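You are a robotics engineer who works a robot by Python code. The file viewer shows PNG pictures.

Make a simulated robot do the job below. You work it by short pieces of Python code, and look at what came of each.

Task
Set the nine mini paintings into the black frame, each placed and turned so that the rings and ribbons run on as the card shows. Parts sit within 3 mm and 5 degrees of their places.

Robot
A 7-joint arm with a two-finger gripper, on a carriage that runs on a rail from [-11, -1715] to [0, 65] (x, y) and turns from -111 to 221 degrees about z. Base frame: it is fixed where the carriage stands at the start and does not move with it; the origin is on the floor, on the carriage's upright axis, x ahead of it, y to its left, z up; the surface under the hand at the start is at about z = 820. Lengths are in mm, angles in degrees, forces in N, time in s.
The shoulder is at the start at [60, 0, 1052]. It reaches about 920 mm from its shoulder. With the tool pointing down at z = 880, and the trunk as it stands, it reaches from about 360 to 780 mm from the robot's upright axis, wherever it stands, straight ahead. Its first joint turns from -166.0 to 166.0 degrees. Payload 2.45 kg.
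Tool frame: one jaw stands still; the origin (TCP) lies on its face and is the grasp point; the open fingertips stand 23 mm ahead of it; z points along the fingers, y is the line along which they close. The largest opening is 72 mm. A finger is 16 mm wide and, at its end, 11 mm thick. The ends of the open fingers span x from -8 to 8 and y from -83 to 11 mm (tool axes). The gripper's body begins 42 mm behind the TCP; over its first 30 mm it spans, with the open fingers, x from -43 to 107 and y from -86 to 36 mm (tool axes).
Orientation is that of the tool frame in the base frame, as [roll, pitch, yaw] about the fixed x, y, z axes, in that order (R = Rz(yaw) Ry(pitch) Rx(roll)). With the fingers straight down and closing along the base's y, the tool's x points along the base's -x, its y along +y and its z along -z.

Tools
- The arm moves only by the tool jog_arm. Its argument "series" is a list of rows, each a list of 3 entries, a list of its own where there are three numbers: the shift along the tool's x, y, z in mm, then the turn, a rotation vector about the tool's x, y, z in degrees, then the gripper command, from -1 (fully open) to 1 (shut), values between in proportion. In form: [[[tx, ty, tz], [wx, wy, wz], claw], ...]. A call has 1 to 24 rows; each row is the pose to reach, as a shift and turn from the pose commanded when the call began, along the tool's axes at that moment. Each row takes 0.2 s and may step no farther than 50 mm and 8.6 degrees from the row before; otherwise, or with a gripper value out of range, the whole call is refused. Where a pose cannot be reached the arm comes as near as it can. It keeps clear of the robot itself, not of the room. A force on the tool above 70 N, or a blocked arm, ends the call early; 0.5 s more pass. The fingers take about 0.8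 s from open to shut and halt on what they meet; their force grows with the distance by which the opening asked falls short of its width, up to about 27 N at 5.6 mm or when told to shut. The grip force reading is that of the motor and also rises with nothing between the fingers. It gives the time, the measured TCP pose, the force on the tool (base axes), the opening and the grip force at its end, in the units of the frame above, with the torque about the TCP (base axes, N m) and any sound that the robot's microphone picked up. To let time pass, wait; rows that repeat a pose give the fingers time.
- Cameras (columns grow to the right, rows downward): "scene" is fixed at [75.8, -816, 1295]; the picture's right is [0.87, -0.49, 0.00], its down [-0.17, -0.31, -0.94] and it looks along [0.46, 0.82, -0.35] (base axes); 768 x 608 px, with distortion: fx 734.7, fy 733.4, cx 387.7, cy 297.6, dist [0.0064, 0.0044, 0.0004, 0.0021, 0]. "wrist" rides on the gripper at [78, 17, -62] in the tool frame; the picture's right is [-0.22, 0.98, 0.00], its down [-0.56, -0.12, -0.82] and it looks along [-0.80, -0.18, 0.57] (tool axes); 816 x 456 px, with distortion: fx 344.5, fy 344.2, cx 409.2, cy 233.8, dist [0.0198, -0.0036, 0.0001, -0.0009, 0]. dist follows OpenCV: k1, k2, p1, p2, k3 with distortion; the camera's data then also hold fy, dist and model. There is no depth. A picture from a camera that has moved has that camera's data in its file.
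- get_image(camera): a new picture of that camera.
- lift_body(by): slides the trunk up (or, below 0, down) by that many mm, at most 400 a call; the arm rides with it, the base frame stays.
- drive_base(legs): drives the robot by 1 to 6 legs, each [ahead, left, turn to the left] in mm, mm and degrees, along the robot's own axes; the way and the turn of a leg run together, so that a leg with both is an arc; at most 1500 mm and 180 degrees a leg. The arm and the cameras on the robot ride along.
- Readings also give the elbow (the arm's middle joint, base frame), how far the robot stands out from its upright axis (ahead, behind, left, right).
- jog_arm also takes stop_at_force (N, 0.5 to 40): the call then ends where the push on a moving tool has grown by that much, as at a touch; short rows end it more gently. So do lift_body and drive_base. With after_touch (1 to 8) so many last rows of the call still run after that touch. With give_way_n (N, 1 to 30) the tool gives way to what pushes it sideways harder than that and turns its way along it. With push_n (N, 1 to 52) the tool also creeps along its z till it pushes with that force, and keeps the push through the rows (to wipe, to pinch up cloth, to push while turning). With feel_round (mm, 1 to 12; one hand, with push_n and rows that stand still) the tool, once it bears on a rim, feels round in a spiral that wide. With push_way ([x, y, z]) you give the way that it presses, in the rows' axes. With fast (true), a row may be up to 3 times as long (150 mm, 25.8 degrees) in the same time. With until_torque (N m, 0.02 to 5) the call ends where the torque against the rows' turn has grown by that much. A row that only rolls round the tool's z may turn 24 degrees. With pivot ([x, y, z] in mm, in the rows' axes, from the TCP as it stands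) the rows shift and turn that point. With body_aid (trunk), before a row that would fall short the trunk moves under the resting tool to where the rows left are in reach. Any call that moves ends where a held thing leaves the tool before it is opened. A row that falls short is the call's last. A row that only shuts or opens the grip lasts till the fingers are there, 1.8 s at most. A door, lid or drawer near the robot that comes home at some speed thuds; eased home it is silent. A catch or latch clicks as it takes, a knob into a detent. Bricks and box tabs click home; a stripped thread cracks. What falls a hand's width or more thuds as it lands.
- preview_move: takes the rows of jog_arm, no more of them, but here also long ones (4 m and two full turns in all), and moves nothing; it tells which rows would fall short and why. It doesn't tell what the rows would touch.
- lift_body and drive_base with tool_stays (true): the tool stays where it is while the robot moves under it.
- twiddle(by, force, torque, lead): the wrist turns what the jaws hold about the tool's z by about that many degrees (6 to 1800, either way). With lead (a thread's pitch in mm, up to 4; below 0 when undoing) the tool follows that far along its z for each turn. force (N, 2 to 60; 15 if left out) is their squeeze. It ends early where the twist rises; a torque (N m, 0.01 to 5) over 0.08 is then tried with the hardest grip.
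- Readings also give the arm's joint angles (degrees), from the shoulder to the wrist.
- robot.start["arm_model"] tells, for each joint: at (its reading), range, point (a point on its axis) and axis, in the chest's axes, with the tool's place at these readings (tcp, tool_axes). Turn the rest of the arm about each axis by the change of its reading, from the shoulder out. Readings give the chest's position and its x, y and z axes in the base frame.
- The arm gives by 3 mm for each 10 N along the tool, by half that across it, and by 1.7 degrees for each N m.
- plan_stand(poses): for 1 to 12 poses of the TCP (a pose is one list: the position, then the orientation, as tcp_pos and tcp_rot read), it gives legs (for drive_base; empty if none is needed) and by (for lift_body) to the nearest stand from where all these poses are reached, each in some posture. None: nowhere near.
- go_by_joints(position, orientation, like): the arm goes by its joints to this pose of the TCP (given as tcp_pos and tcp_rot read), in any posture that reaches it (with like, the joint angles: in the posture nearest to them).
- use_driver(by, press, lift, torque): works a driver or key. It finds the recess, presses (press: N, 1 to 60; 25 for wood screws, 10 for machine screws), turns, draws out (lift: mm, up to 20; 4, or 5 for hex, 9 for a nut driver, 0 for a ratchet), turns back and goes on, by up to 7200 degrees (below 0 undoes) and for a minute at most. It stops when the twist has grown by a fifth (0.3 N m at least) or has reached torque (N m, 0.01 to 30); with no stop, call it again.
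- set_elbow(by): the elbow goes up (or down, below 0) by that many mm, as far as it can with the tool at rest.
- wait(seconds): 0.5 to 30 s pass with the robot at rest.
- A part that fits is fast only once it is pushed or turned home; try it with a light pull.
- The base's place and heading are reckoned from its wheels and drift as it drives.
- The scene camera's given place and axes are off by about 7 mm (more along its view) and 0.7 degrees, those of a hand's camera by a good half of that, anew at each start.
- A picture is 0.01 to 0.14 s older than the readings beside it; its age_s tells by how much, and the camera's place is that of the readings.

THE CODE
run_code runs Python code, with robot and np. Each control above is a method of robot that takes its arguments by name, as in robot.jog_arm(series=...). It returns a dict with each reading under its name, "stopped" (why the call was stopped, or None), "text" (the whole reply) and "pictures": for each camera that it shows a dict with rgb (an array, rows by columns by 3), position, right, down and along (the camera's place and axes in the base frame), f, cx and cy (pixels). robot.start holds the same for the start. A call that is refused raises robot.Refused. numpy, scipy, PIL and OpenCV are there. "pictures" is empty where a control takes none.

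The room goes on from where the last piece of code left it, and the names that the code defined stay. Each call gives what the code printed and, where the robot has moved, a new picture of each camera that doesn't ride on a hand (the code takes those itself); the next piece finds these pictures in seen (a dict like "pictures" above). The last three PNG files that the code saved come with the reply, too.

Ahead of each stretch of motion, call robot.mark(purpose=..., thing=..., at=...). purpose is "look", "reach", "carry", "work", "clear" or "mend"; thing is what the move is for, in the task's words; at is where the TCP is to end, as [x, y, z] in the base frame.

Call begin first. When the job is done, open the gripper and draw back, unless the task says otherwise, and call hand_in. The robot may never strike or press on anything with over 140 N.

Request:
begin()

```text
The code runs in /workdir/runs/start0.
time_s: 0.0
tcp_pos: [500.2, -55.6, 1152.1]
tcp_rot: [-180.0, 0.0, -179.9]
force: [-0.1, 0.1, 0.8]
torque: [-0.01, -0.02, 0.02]
opening: 72.3
grasp_force: 0.1
joint angles: [10.2, 13.9, 3.8, 101.4, -22.5, 76.3, -27.5]
elbow: [190.8, -19.6, 1434.5]
trunk travel left (down, up): [-535.0, 55.0]
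robot x, y, heading: [-0.7, 0.4, 0.2]
stands out: [561.0, 228.0, 276.0, 1926.0]
chest position: [-0.1, -1.1, 1052.5]
chest axes: [[1.0, 0.0, 0.0], [0.0, 1.0, 0.0], [0.0, 0.0, 1.0]]
at 0 s; pictures: scene
```

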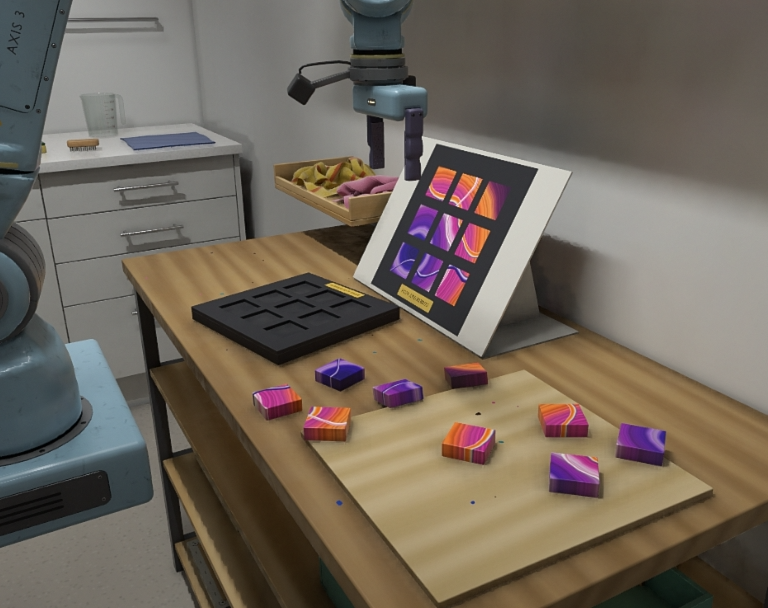

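```python
from PIL import Image
import cv2, json
print({k:v for k,v in robot.start.items() if k not in('pictures',)})
s=robot.get_image(camera='scene'); w=robot.get_image(camera='wrist')
print(s['text']); print(w['text'])
S0=s['pictures']['scene']; W0=w['pictures']['wrist']
for p in (S0,W0): print({k:v for k,v in p.items() if k!='rgb'})
Image.fromarray(S0['rgb']).resize((1536,1216),Image.LANCZOS).save('s0.png')
Image.fromarray(W0['rgb']).resize((1632,912),Image.LANCZOS).save('w0.png')
```

```text
{'stopped': None, 'text': 'time_s: 0.0\ntcp_pos: [500.2, -55.6, 1152.1]\ntcp_rot: [-180.0, 0.0, -179.9]\nforce: [-0.1, 0.1, 0.8]\ntorque: [-0.01, -0.02, 0.02]\nopening: 72.3\ngrasp_force: 0.1\njoint angles: [10.2, 13.9, 3.8, 101.4, -22.5, 76.3, -27.5]\nelbow: [190.8, -19.6, 1434.5]\ntrunk travel left (down, up): [-535.0, 55.0]\nrobot x, y, heading: [-0.7, 0.4, 0.2]\nstands out: [561.0, 228.0, 276.0, 1926.0]\nchest position: [-0.1, -1.1, 1052.5]\nchest axes: [[1.0, 0.0, 0.0], [0.0, 1.0, 0.0], [0.0, 0.0, 1.0]]', 'time_s': 0.0, 'tcp_pos': [500.2, -55.6, 1152.1], 'tcp_rot': [-180.0, 0.0, -179.9], 'force': [-0.1, 0.1, 0.8], 'torque': [-0.01, -0.02, 0.02], 'opening': 72.3, 'grasp_force': 0.1, 'joint angles': [10.2, 13.9, 3.8, 101.4, -22.5, 76.3, -27.5], 'elbow': [190.8, -19.6, 1434.5], 'trunk travel left (down, up)': [-535.0, 55.0], 'robot x, y, heading': [-0.7, 0.4, 0.2], 'stands out': [561.0, 228.0, 276.0, 1926.0], 'chest position': [-0.1, -1.1, 1052.5], 'chest axes': [[1.0, 0.0, 0.0], [0.0, 1.0, 0.0], [0.0, 0.0, 1.0]], 'arm_model': {'at': [10.2, 13.94, 3.81, 101.39, -22.47, 76.33, -27.54], 'range': [[-164.0, 164.0], [-84.0, 118.0], [-147.0, 147.0], [2.0, 147.0], [-164.0, 164.0], [-164.0, 164.0], [-172.0, 172.0]], 'point': [[60.0, 0.0, -168.4], [60.0, 0.0, 0.0], [88.9, -5.2, 118.2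], [193.2, -21.4, 384.7], [302.6, -33.7, 375.0], [500.8, -54.8, 280.8], [500.8, -54.8, 210.8]], 'axis': [[0.0, 0.0, -1.0], [0.1771, 0.9842, 0.0], [0.2371, -0.0427, 0.9705], [0.1133, 0.9934, 0.016], [0.899, -0.0957, -0.4274], [0.4003, 0.7679, -0.5001], [0.0, 0.0, -1.0]], 'slides': [False, False, False, False, False, False, False], 'tcp': [500.8, -54.8, 99.2], 'tool_axes': [[-1.0, 0.0, 0.0], [0.0, 1.0, 0.0], [0.0, 0.0, -1.0]]}}
taken
taken
{'position': array([  75.8, -816. , 1295. ]), 'right': array([ 0.8716, -0.4903,  0.    ]), 'down': array([-0.1722, -0.3061, -0.9363]), 'along': array([ 0.459 ,  0.8161, -0.3512]), 'f': 734.7, 'cx': 387.7, 'cy': 297.6, 'fy': 733.4, 'dist': array([0.0064, 0.0044, 0.0004, 0.0021, 0.    ]), 'model': 'radial', 'age_s': 0.039}
{'position': array([ 423.2,  -37.6, 1213.7]), 'right': array([ 2.183e-01,  9.759e-01, -5.000e-04]), 'down': array([ 0.5597, -0.1248,  0.8193]), 'along': array([ 0.7994, -0.1791, -0.5734]), 'f': 344.5, 'cx': 409.2, 'cy': 233.8, 'fy': 344.2, 'dist': array([ 0.0198, -0.0036,  0.0001, -0.0009,  0.    ]), 'model': 'radial', 'age_s': 0.041}
at 0 s; pictures: s0.png, w0.png
```

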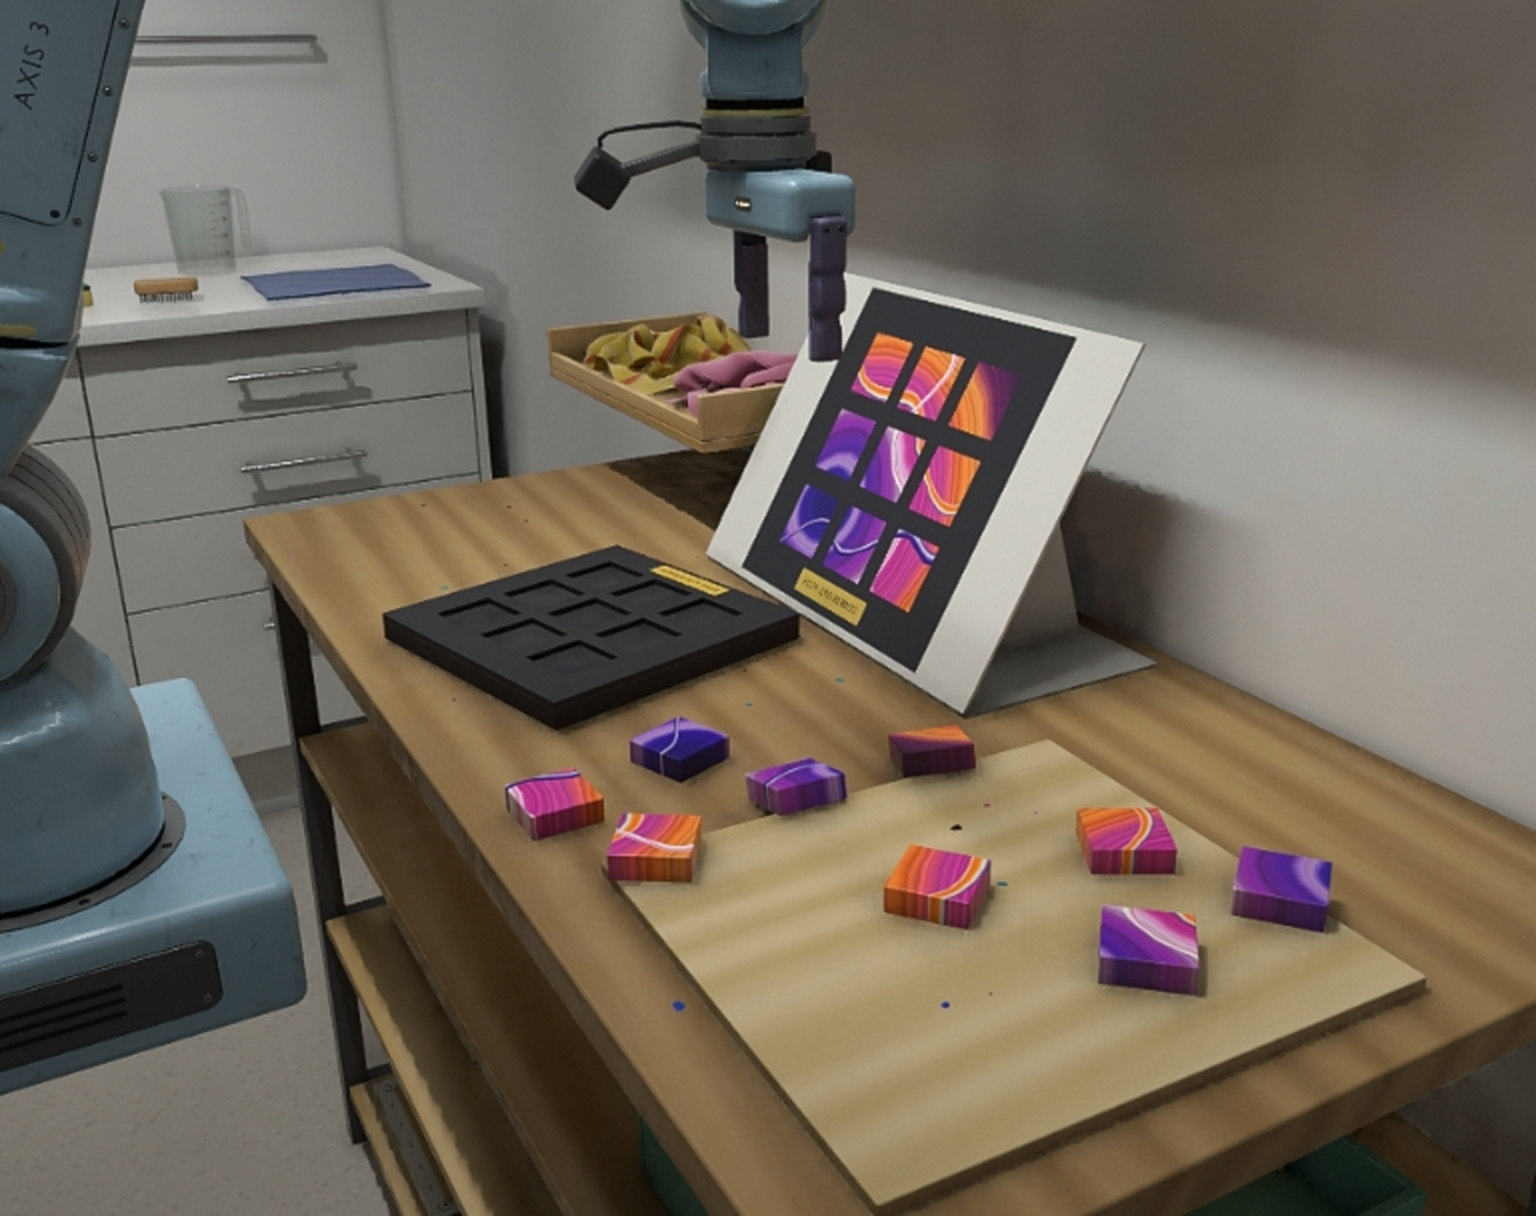

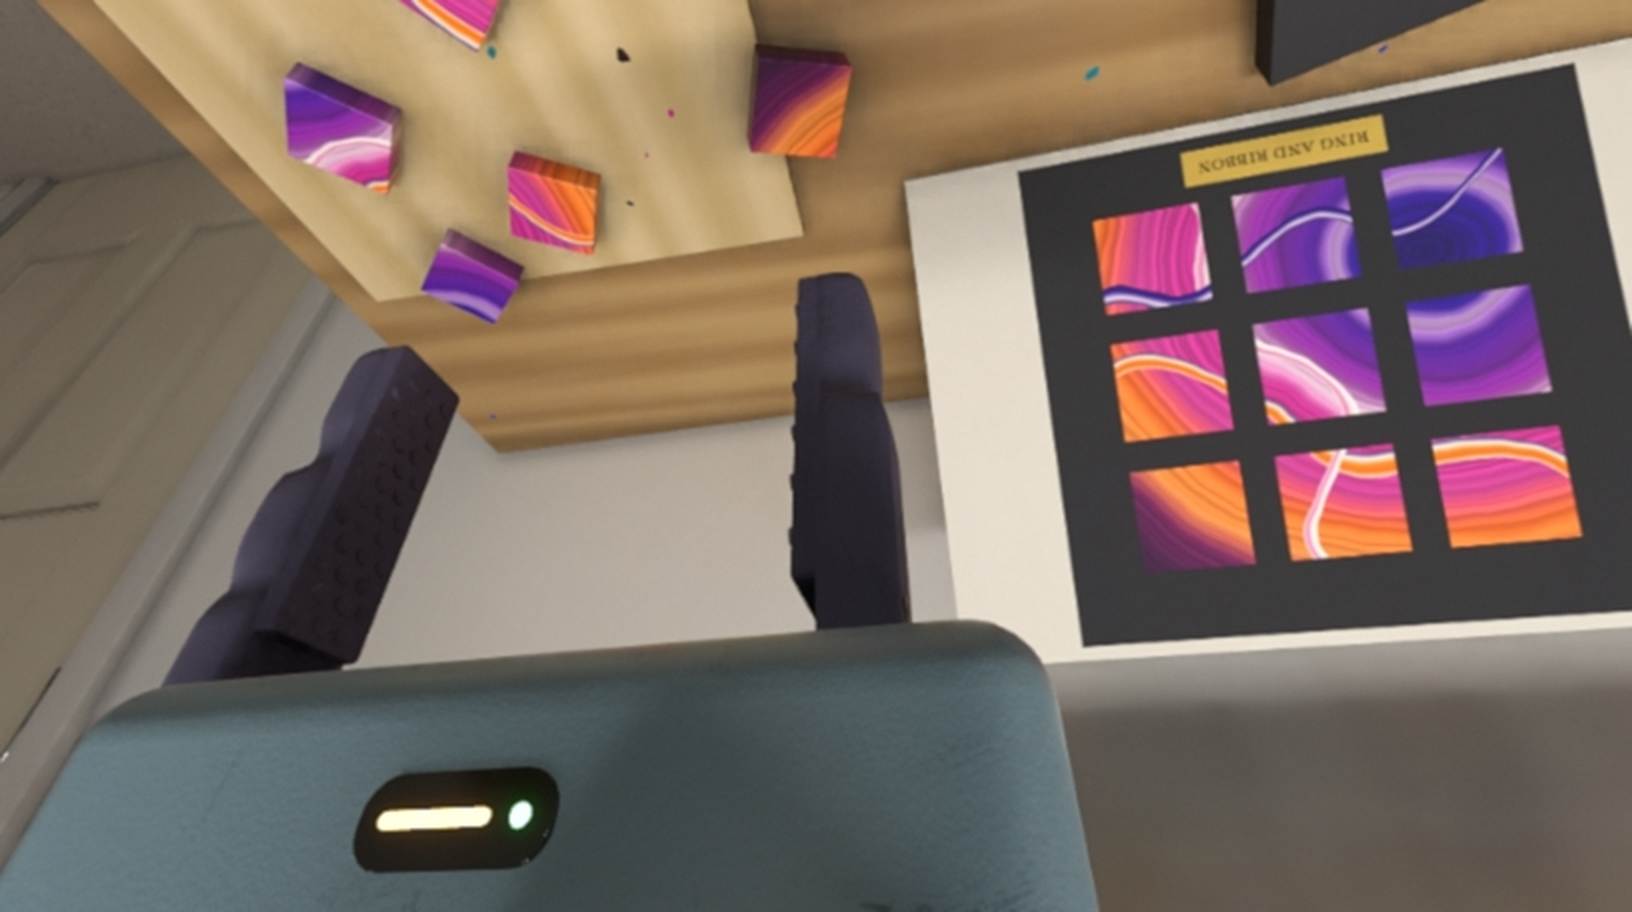

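```python
from scipy.spatial.transform import Rotation as Rot
from scipy.optimize import least_squares
def grab(cam,n=6):
    ps=[robot.get_image(camera=cam)['pictures'][cam] for _ in range(n)]
    p=dict(ps[-1]); p['rgb']=np.clip(np.mean([q['rgb'].astype(float) for q in ps],0)+.5,0,255).astype(np.uint8); return p
def Kd(p): return np.array([[p['f'],0,p['cx']],[0,p['fy'],p['cy']],[0,0,1.]]), np.array(p['dist'],float)
def Rc(p):
    M=np.array([p['right'],p['down'],p['along']],float); U,_,V=np.linalg.svd(M); return U@V
def proj(p,X):
    X=np.asarray(X,float); sh=X.shape[:-1]
    c=(X.reshape(-1,3)-p['position'])@Rc(p).T
    x=c[:,0]/c[:,2]; y=c[:,1]/c[:,2]; k1,k2,p1,p2,k3=p['dist']; r2=x*x+y*y
    g=1+k1*r2+k2*r2*r2+k3*r2**3
    xd=x*g+2*p1*x*y+p2*(r2+2*x*x); yd=y*g+p1*(r2+2*y*y)+2*p2*x*y
    return np.stack([p['f']*xd+p['cx'],p['fy']*yd+p['cy']],-1).reshape(sh+(2,))
def ray(p,uv):
    K,d=Kd(p); uv=np.asarray(uv,float).reshape(-1,1,2)
    n=cv2.undistortPointsIter(uv,K,d,None,None,(3,50,1e-9)).reshape(-1,2)
    r=np.c_[n,np.ones(len(n))]@Rc(p); return r/np.linalg.norm(r,axis=1)[:,None]
def onz(p,uv,z):
    r=ray(p,uv); t=(z-p['position'][2])/r[:,2]; return p['position']+r*t[:,None]
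def tri(obs):
    A=np.zeros((3,3));b=np.zeros(3)
    for p,uv in obs:
        r=ray(p,uv)[0]; M=np.eye(3)-np.outer(r,r); A+=M; b+=M@p['position']
    X=np.linalg.solve(A,b); return X,[np.round(proj(p,X)-uv,1) for p,uv in obs]
def crop(p,x0,y0,x1,y1,s,name,gamma=1,grid=10):
    im=p['rgb'][y0:y1,x0:x1].astype(float)/255
    im=(im**gamma*255).astype(np.uint8)
    im=cv2.resize(im,None,fx=s,fy=s,interpolation=cv2.INTER_CUBIC)
    if grid:
        for x in range((x0//grid+1)*grid,x1,grid):
            X=int((x-x0+.5)*s); cv2.line(im,(X,0),(X,8),(0,255,0),1)
            if x%(2*grid)==0: cv2.putText(im,str(x),(X-12,20),0,.4,(0,255,0),1)
        for y in range((y0//grid+1)*grid,y1,grid):
            Y=int((y-y0+.5)*s); cv2.line(im,(0,Y),(8,Y),(0,255,0),1)
            if y%(2*grid)==0: cv2.putText(im,str(y),(10,Y+4),0,.4,(0,255,0),1)
    if name: Image.fromarray(im).save(name)
    return im
def ortho(p,cx,cy,z,hw,hh,s):
    # view from above: up = +x, left = +y
    v,u=np.mgrid[0:int(2*hh*s),0:int(2*hw*s)]
    X=np.stack([cx+hh-(v+.5)/s, cy+hw-(u+.5)/s, np.full(u.shape,float(z))],-1)
    m=proj(p,X).astype(np.float32)
    return cv2.remap(p['rgb'],m[...,0],m[...,1],cv2.INTER_CUBIC)
S0=grab('scene',10); W0=grab('wrist',10)
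crop(S0,180,260,410,375,7,'a.png',gamma=0.55)
crop(S0,240,345,500,475,6,'b.png',gamma=0.8)
crop(S0,430,355,720,510,5,'c.png',gamma=0.8)
```

```text
at 0 s; pictures: a.png, b.png, c.png
```

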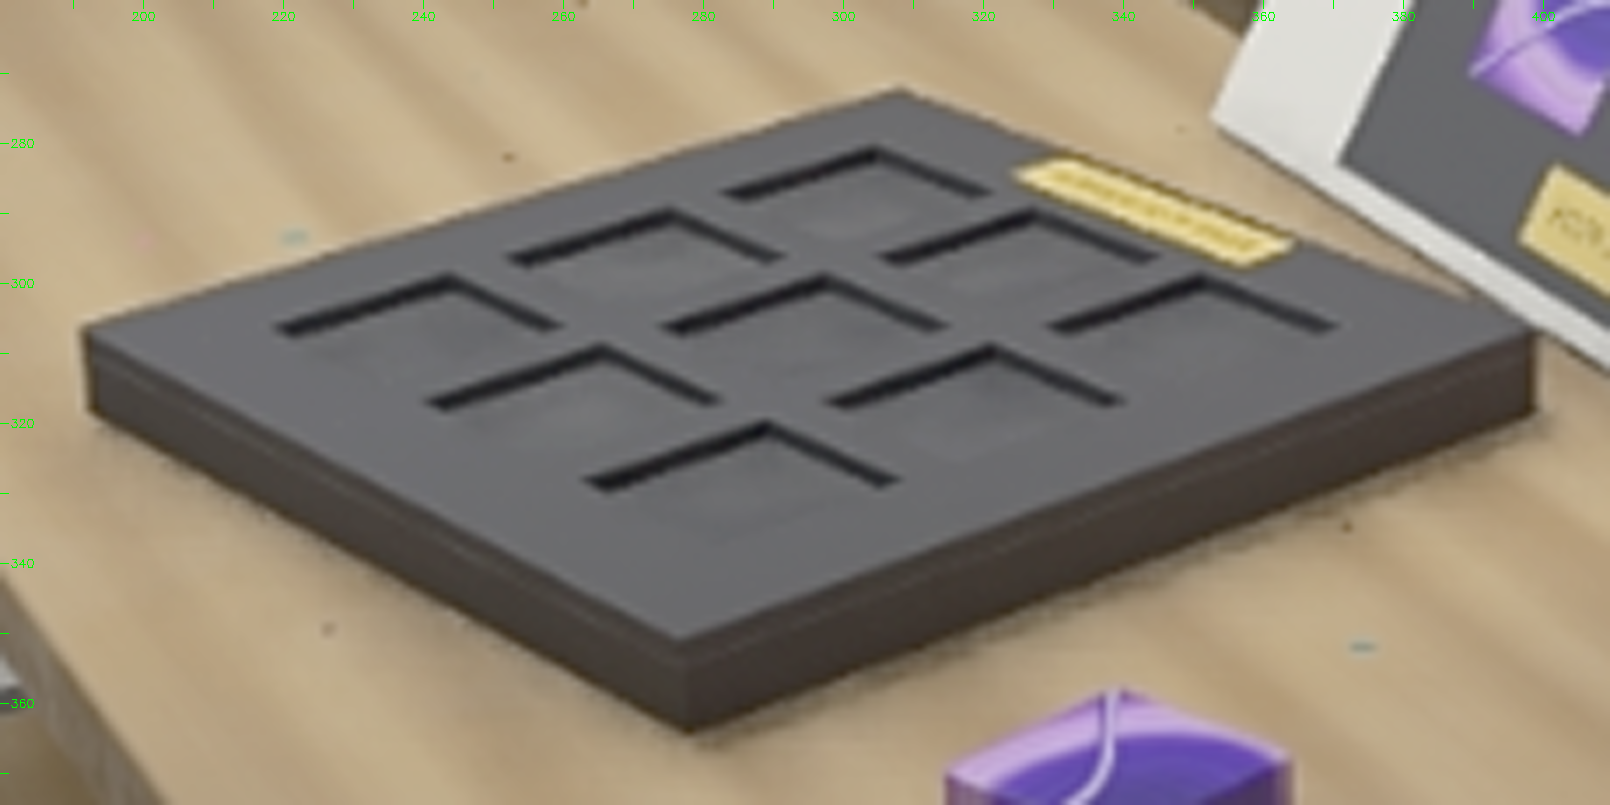

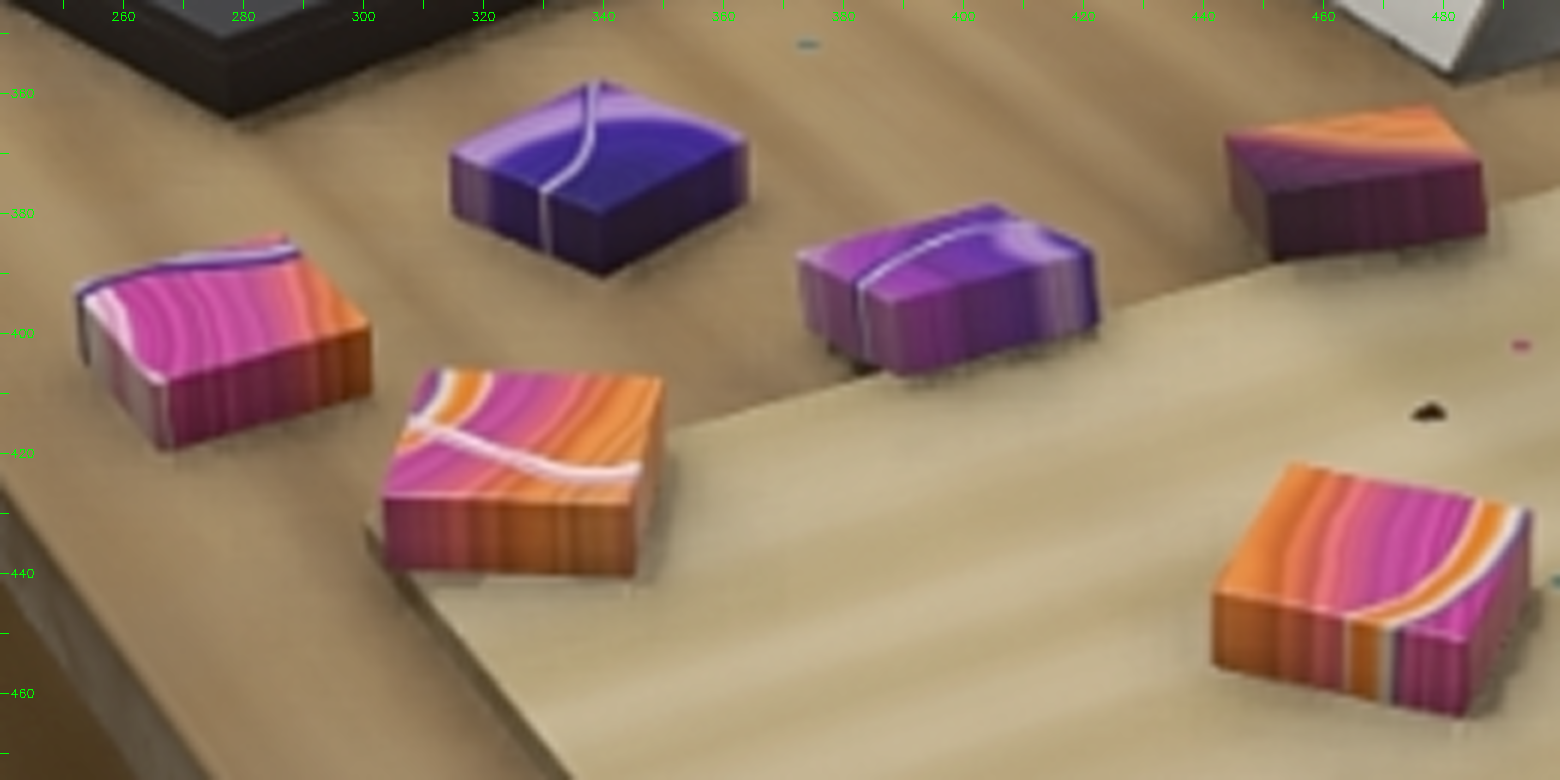

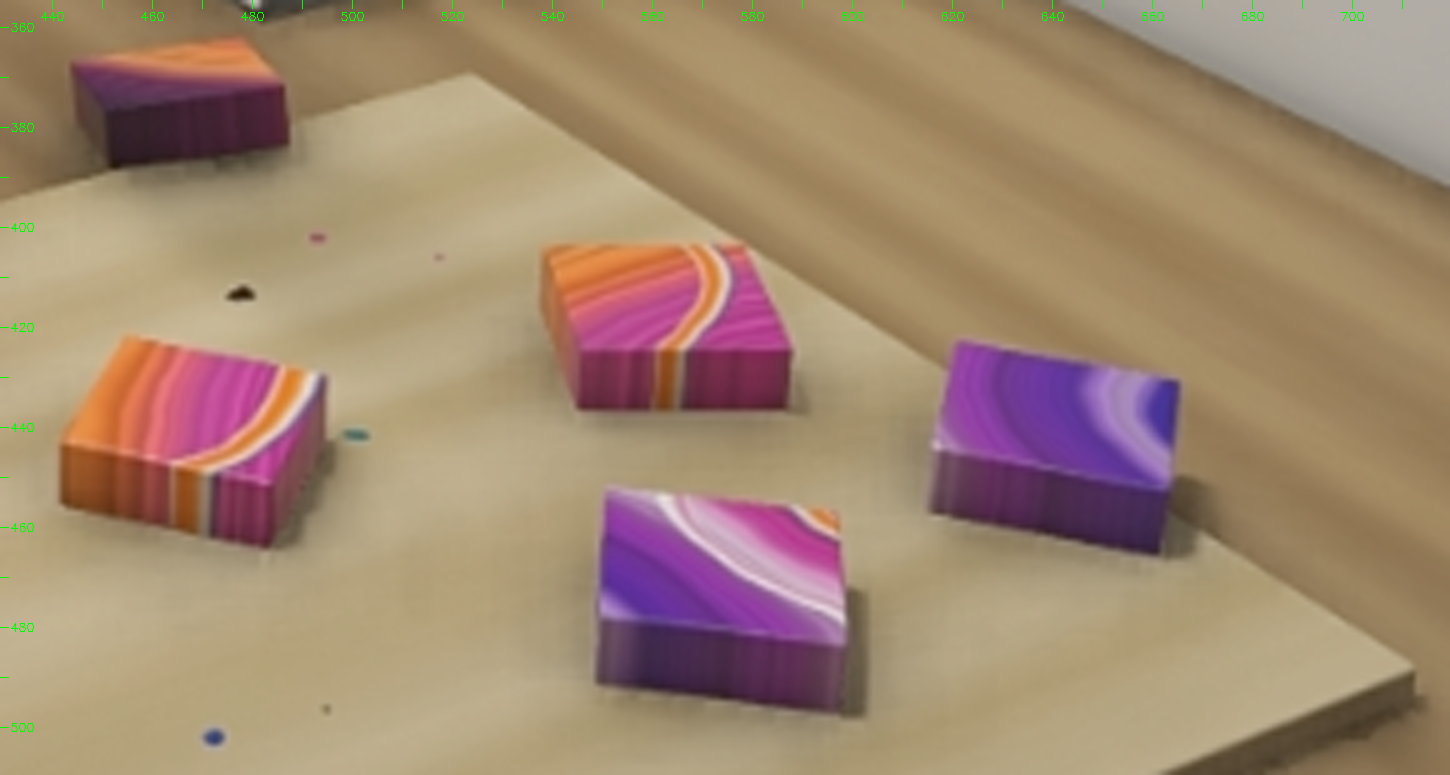

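```python
crop(W0,130,0,330,170,7,'a.png',gamma=0.8)
crop(W0,300,0,520,130,7,'b.png',gamma=0.8)
crop(W0,490,0,816,335,4,'c.png',gamma=0.8)
```

```text
at 0 s; pictures: a.png, b.png, c.png
```

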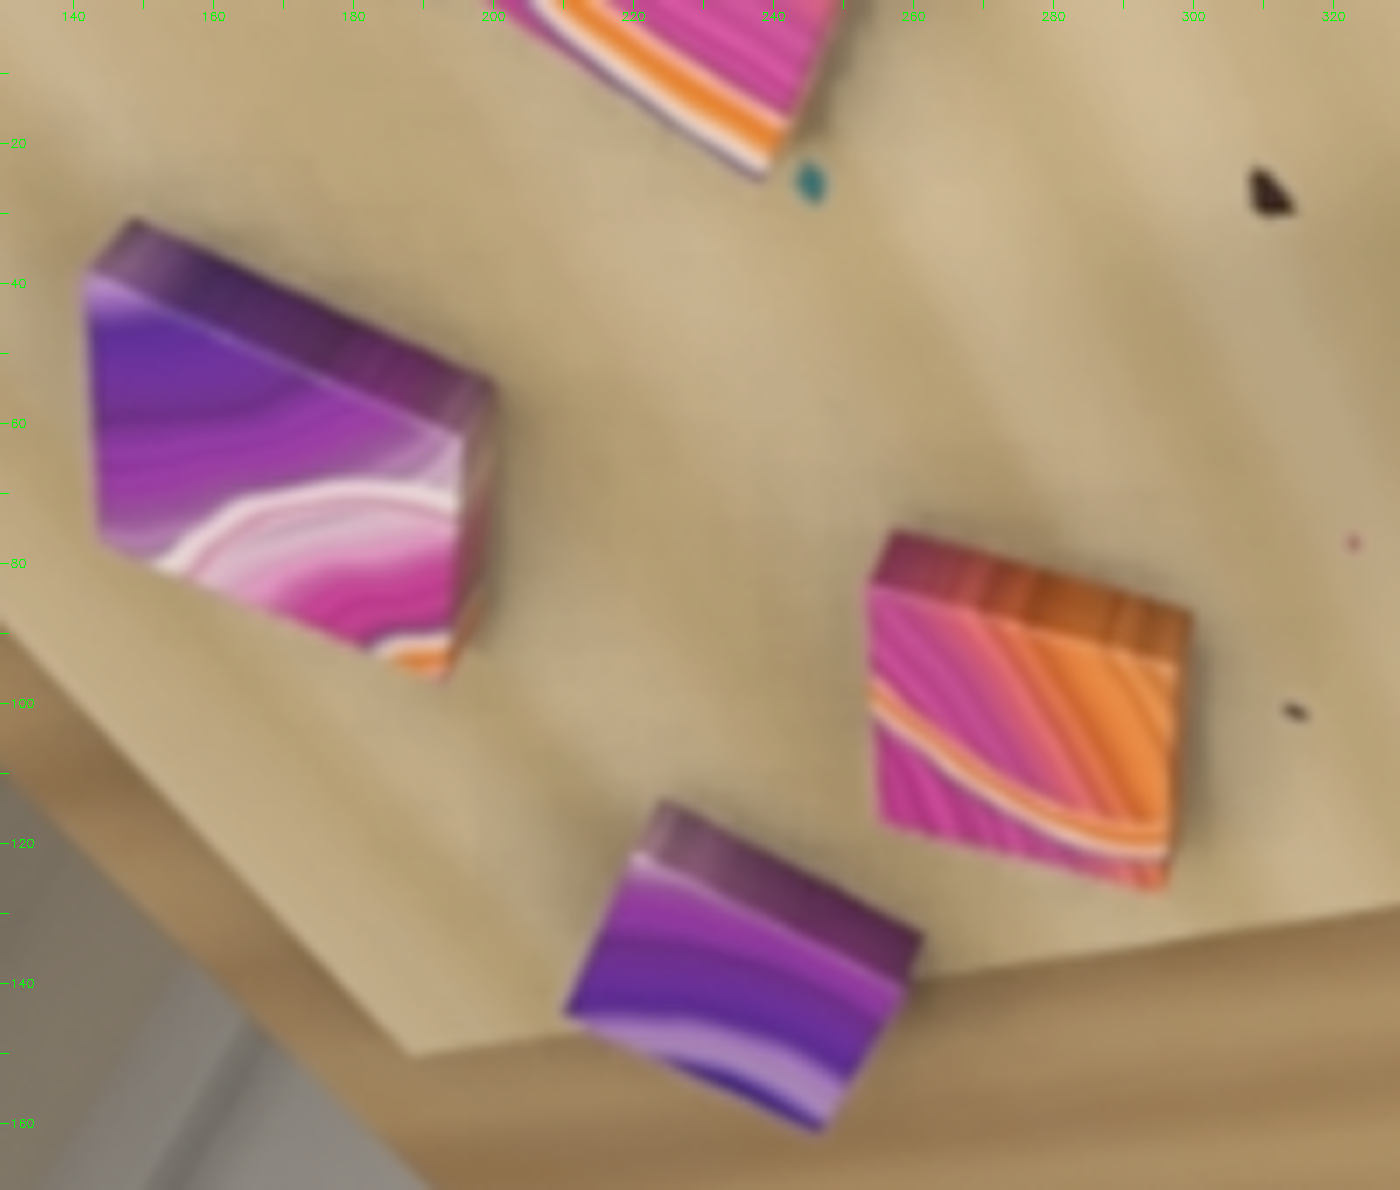

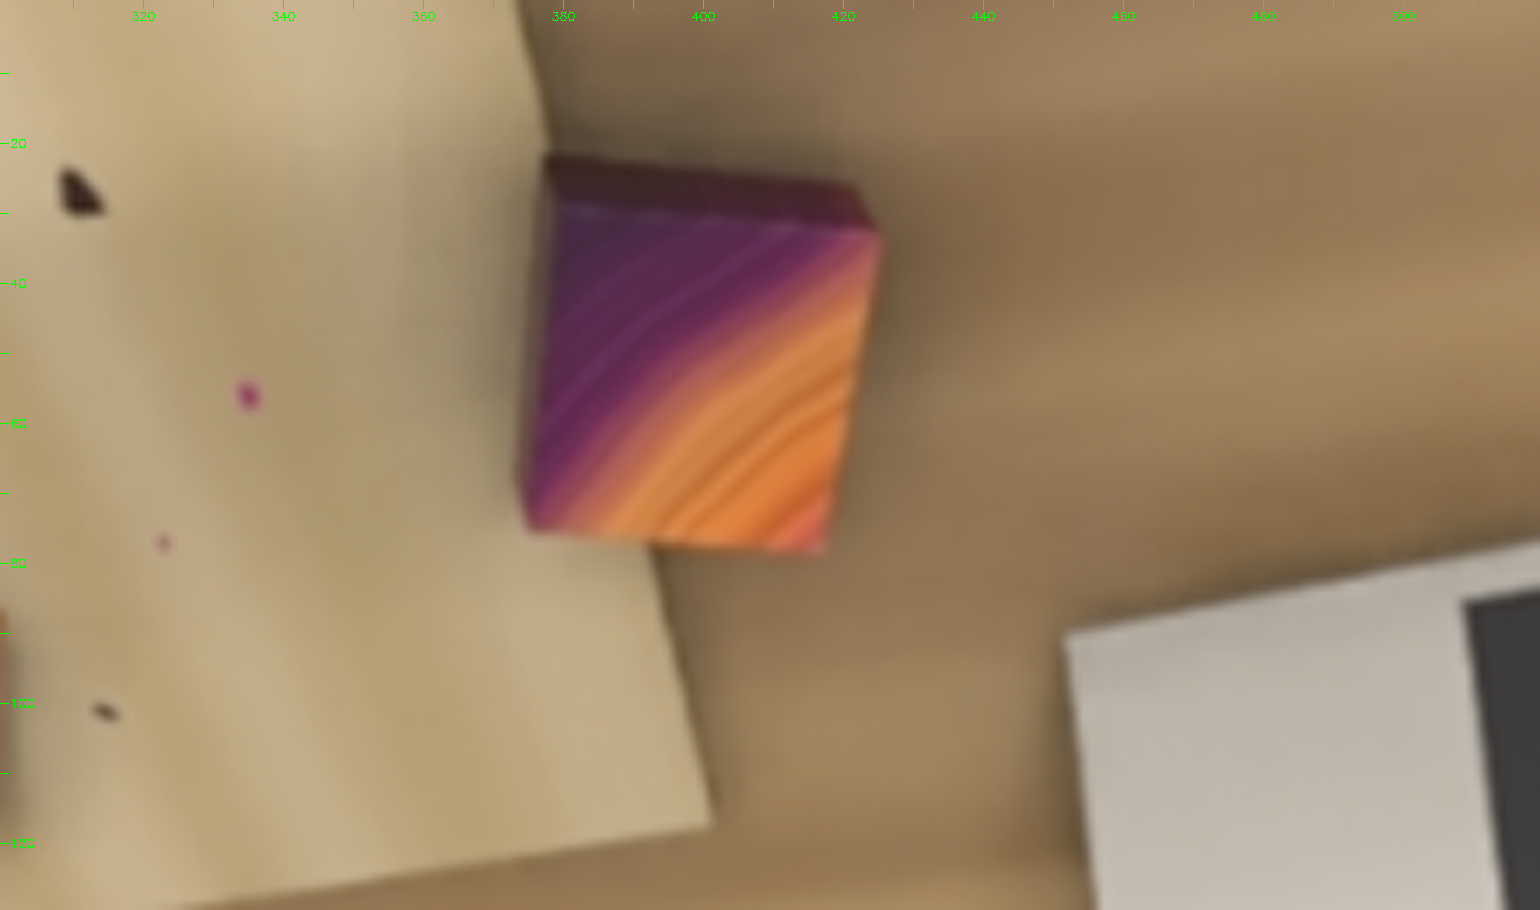

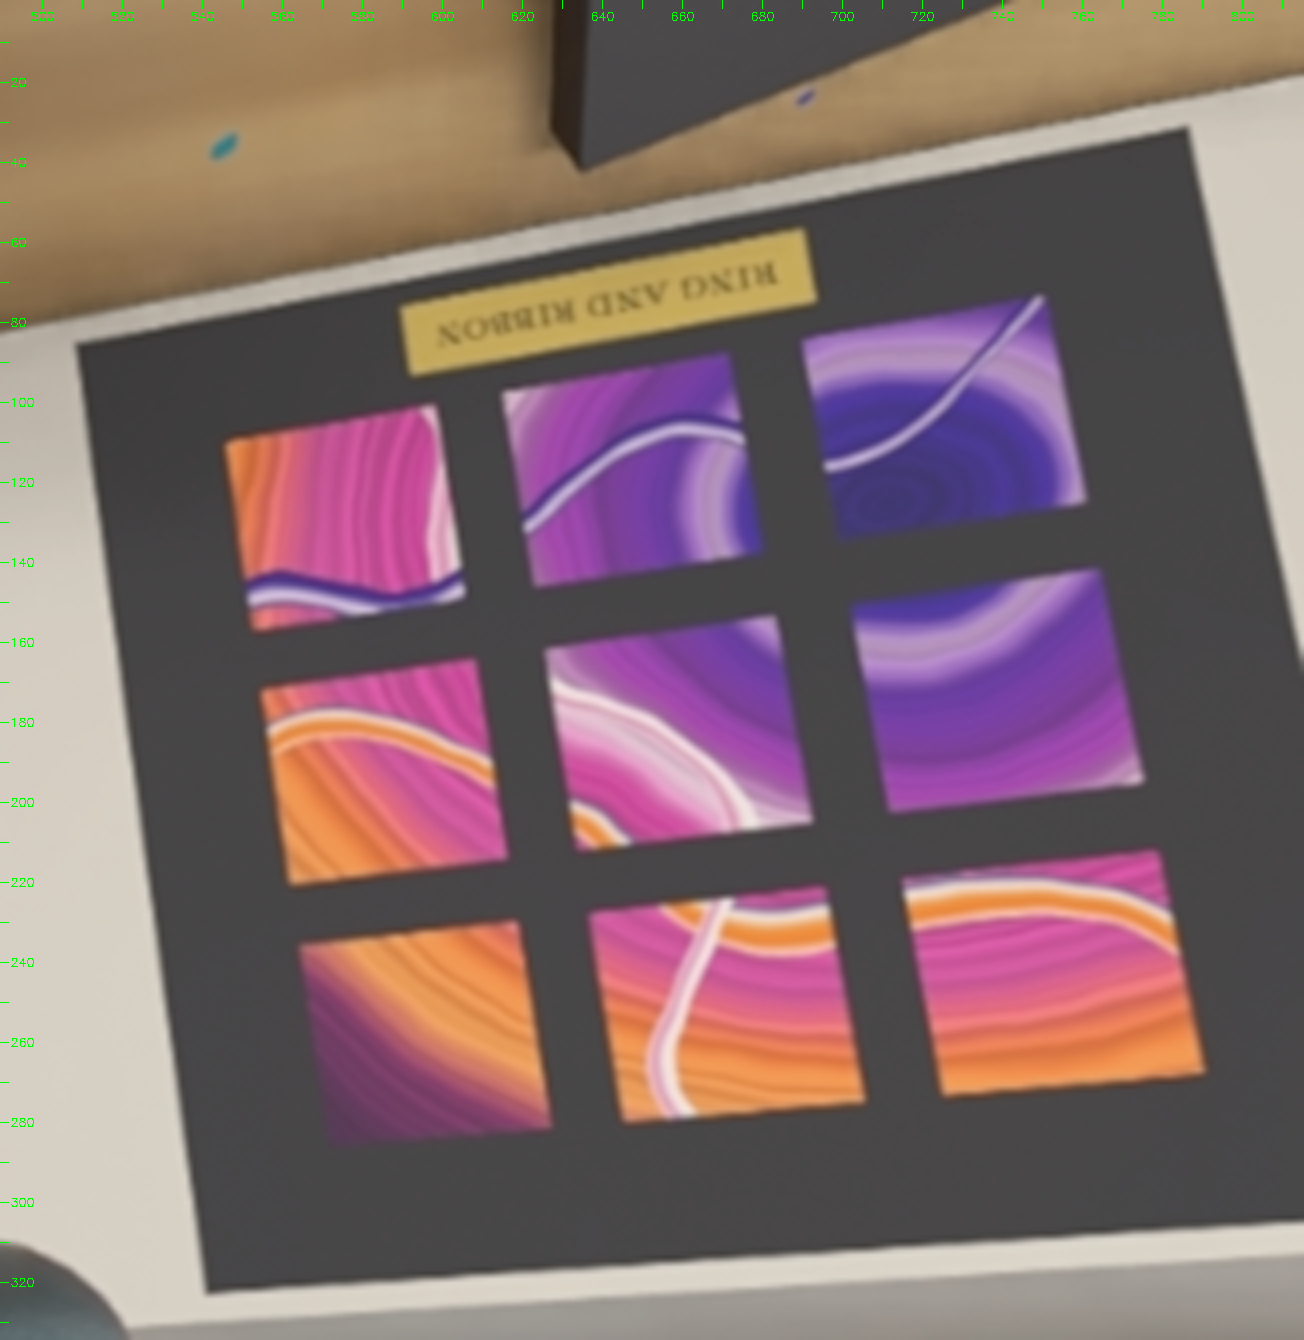

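```python
np.set_printoptions(suppress=True,precision=2,linewidth=160)
def cv_(x0,y0,s): return lambda X,Y: np.array([x0+X/s-.5,y0+Y/s-.5])
sa,sb,sc=cv_(180,260,7),cv_(240,345,6),cv_(430,355,5)
wa,wb,wc=cv_(130,0,7),cv_(300,0,7),cv_(490,0,4)
F={'black':(sc(241,294),wa(1270,195)),'pink':(sc(317,238),wb(249,395)),'pink2':(sc(439,257),wb(163,543)),'teal':(sc(355,435),wa(811,183)),
'bFL':(sc(472,72),wb(712,826)),'bFR':(sc(1415,668),wa(412,1056)),'tealT':(np.array([419.3,339.7]),wc(224,146)),
'frT':(sa(1537,325),wc(582,171)),'frB':(sa(1537,410),wc(552,130)),'card':(sb(1452,72),wb(1064,636)),
'E1':(sc(600,615),wa(83,275)),'E2':(sc(606,488),wa(463,437)),'E3':(sc(838,510),wa(447,682)),'E4':(sc(847,642),wa(100,543)),
'E1b':(sc(597,684),wa(135,215)),
'F1':(sc(580,349),wa(868,582)),'F2':(sc(541,245),wa(1178,665)),'F3':(sc(745,245),wa(1166,892)),'F4':(sc(792,348),wa(880,824)),
'D1':(sc(933,446),wa(633,855)),'D2':(sc(957,340),wa(905,990)),'D3':(sc(1181,380),wa(823,1135)),'D4':(sc(1170,486),wa(563,1015)),
'C1':(sc(105,110),wb(558,202)),'C2':(sc(71,63),wb(882,232)),'C3':(sc(243,38),wb(824,553)),'C4':(sc(285,83),wb(528,531))}
T={}
for k,(a,b) in F.items():
    X,e=tri([(S0,a),(W0,b)]); T[k]=X; print(k,X,e)
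for n in 'EFDC':
    print(n,[round(np.linalg.norm(T[f'{n}{i+1}']-T[f'{n}{(i+1)%4+1}']),1) for i in range(4)])
```

```text
black [ 565.78 -171.52  840.84] [array([-0.2,  0.1]), array([0. , 0.3])]
pink [ 598.05 -158.98  841.65] [array([-0.5,  0.3]), array([-0. ,  0.7])]
pink2 [ 618.04 -182.28  841.73] [array([-0.8,  0.5]), array([-0. ,  1.1])]
teal [ 551.13 -236.04  839.53] [array([-0.4,  0.2]), array([0.1, 0.6])]
bFL [ 688.73 -107.67  844.09] [array([-1. ,  0.7]), array([-0.1,  1.4])]
bFR [ 684.26 -415.93  838.09] [array([-2.7,  2.3]), array([0.1, 2.6])]
tealT [626.56  62.17 837.79] [array([ 0.6, -0.3]), array([ 0.4, -1.1])]
frT [636.54 140.31 865.49] [array([ 0.9, -0.4]), array([ 0.9, -1.9])]
frB [637.11 140.9  843.92] [array([ 1. , -0.4]), array([ 0.9, -1.9])]
card [666.21 -41.04 841.43] [array([-0.6,  0.4]), array([-0.1,  0.9])]
E1 [ 535.63 -336.09  855.1 ] [array([-0.7,  0.4]), array([0.2, 1. ])]
E2 [ 567.49 -300.63  855.45] [array([-1.2,  0.7]), array([0.2, 1.6])]
E3 [ 603.02 -332.78  856.09] [array([-1.8,  1.3]), array([0.2, 2.2])]
E4 [ 571.09 -368.36  855.23] [array([-1.8,  1.2]), array([0.3, 2.1])]
E1b [ 535.89 -336.17  837.97] [array([-1.1,  0.6]), array([0.3, 1.5])]
F1 [ 600.28 -254.08  856.86] [array([-1. ,  0.7]), array([0.1, 1.4])]
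F2 [ 623.37 -212.76  858.03] [array([-1. ,  0.7]), array([0. , 1.4])]
F3 [ 665.44 -237.2   857.57] [array([-1.7,  1.4]), array([-0. ,  2.2])]
F4 [ 641.64 -278.62  857.18] [array([-1.6,  1.2]), array([0.1, 1.9])]
D1 [ 638.76 -324.98  856.78] [array([-1.8,  1.4]), array([0.1, 2.1])]
D2 [ 675.86 -295.47  857.46] [array([-2. ,  1.7]), array([0. , 2.4])]
D3 [ 706.34 -333.04  856.85] [array([-2.5,  2.3]), array([-0. ,  2.8])]
D4 [ 669.   -362.53  856.86] [array([-2.8,  2.4]), array([0.1, 3. ])]
C1 [ 573.04 -100.78  859.11] [array([ 0.3, -0.1]), array([ 0. , -0.5])]
C2 [590.57 -58.4  850.57] [array([ 0.2, -0.1]), array([ 0.1, -0.4])]
C3 [634.59 -76.01 854.75] [array([-0.4,  0.2]), array([-0.1,  0.6])]
C4 [ 616.54 -118.57  863.47] [array([-0.6,  0.3]), array([-0.1,  0.9])]
E [np.float64(47.7), np.float64(47.9), np.float64(47.8), np.float64(48.0)]
F [np.float64(47.3), np.float64(48.7), np.float64(47.8), np.float64(48.1)]
D [np.float64(47.4), np.float64(48.4), np.float64(47.6), np.float64(48.2)]
C [np.float64(46.7), np.float64(47.6), np.float64(47.0), np.float64(47.2)]
at 0 s; pictures: none, as the robot has not moved
```

```python
crop(W0,80,120,480,350,4,'a.png',gamma=0.5)
crop(S0,280,40,440,195,7,'b.png',gamma=0.6)
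o=ortho(S0,530,-20,856,450,230,1.8); Image.fromarray(((o/255.)**.7*255).astype(np.uint8)).save('c.png')
for k,uv in {'L':sa(81,328),'far':sa(901,88),'R':sa(1537,325),'near':sa(682,641)}.items(): print(k,onz(S0,uv,862))
for k,uv in {'a':sa(582,481),'b':sa(769,420),'c':sa(902,481),'a2':sa(824,402),'a3':sa(1046,327),'a4':sa(424,402),'a5':sa(272,328)}.items(): print(k,onz(S0,uv,862))
```

```text
L [[342.78 311.77 862.  ]]
far [[579.57 379.74 862.  ]]
R [[638.9  147.33 862.  ]]
near [[400.9   79.68 862.  ]]
a [[412.34 167.85 862.  ]]
b [[460.8  180.49 862.  ]]
c [[472.58 133.96 862.  ]]
a2 [[475.61 184.38 862.  ]]
a3 [[538.74 202.19 862.  ]]
a4 [[397.41 228.39 862.  ]]
a5 [[381.53 289.95 862.  ]]
at 0 s; pictures: a.png, b.png, c.png
```

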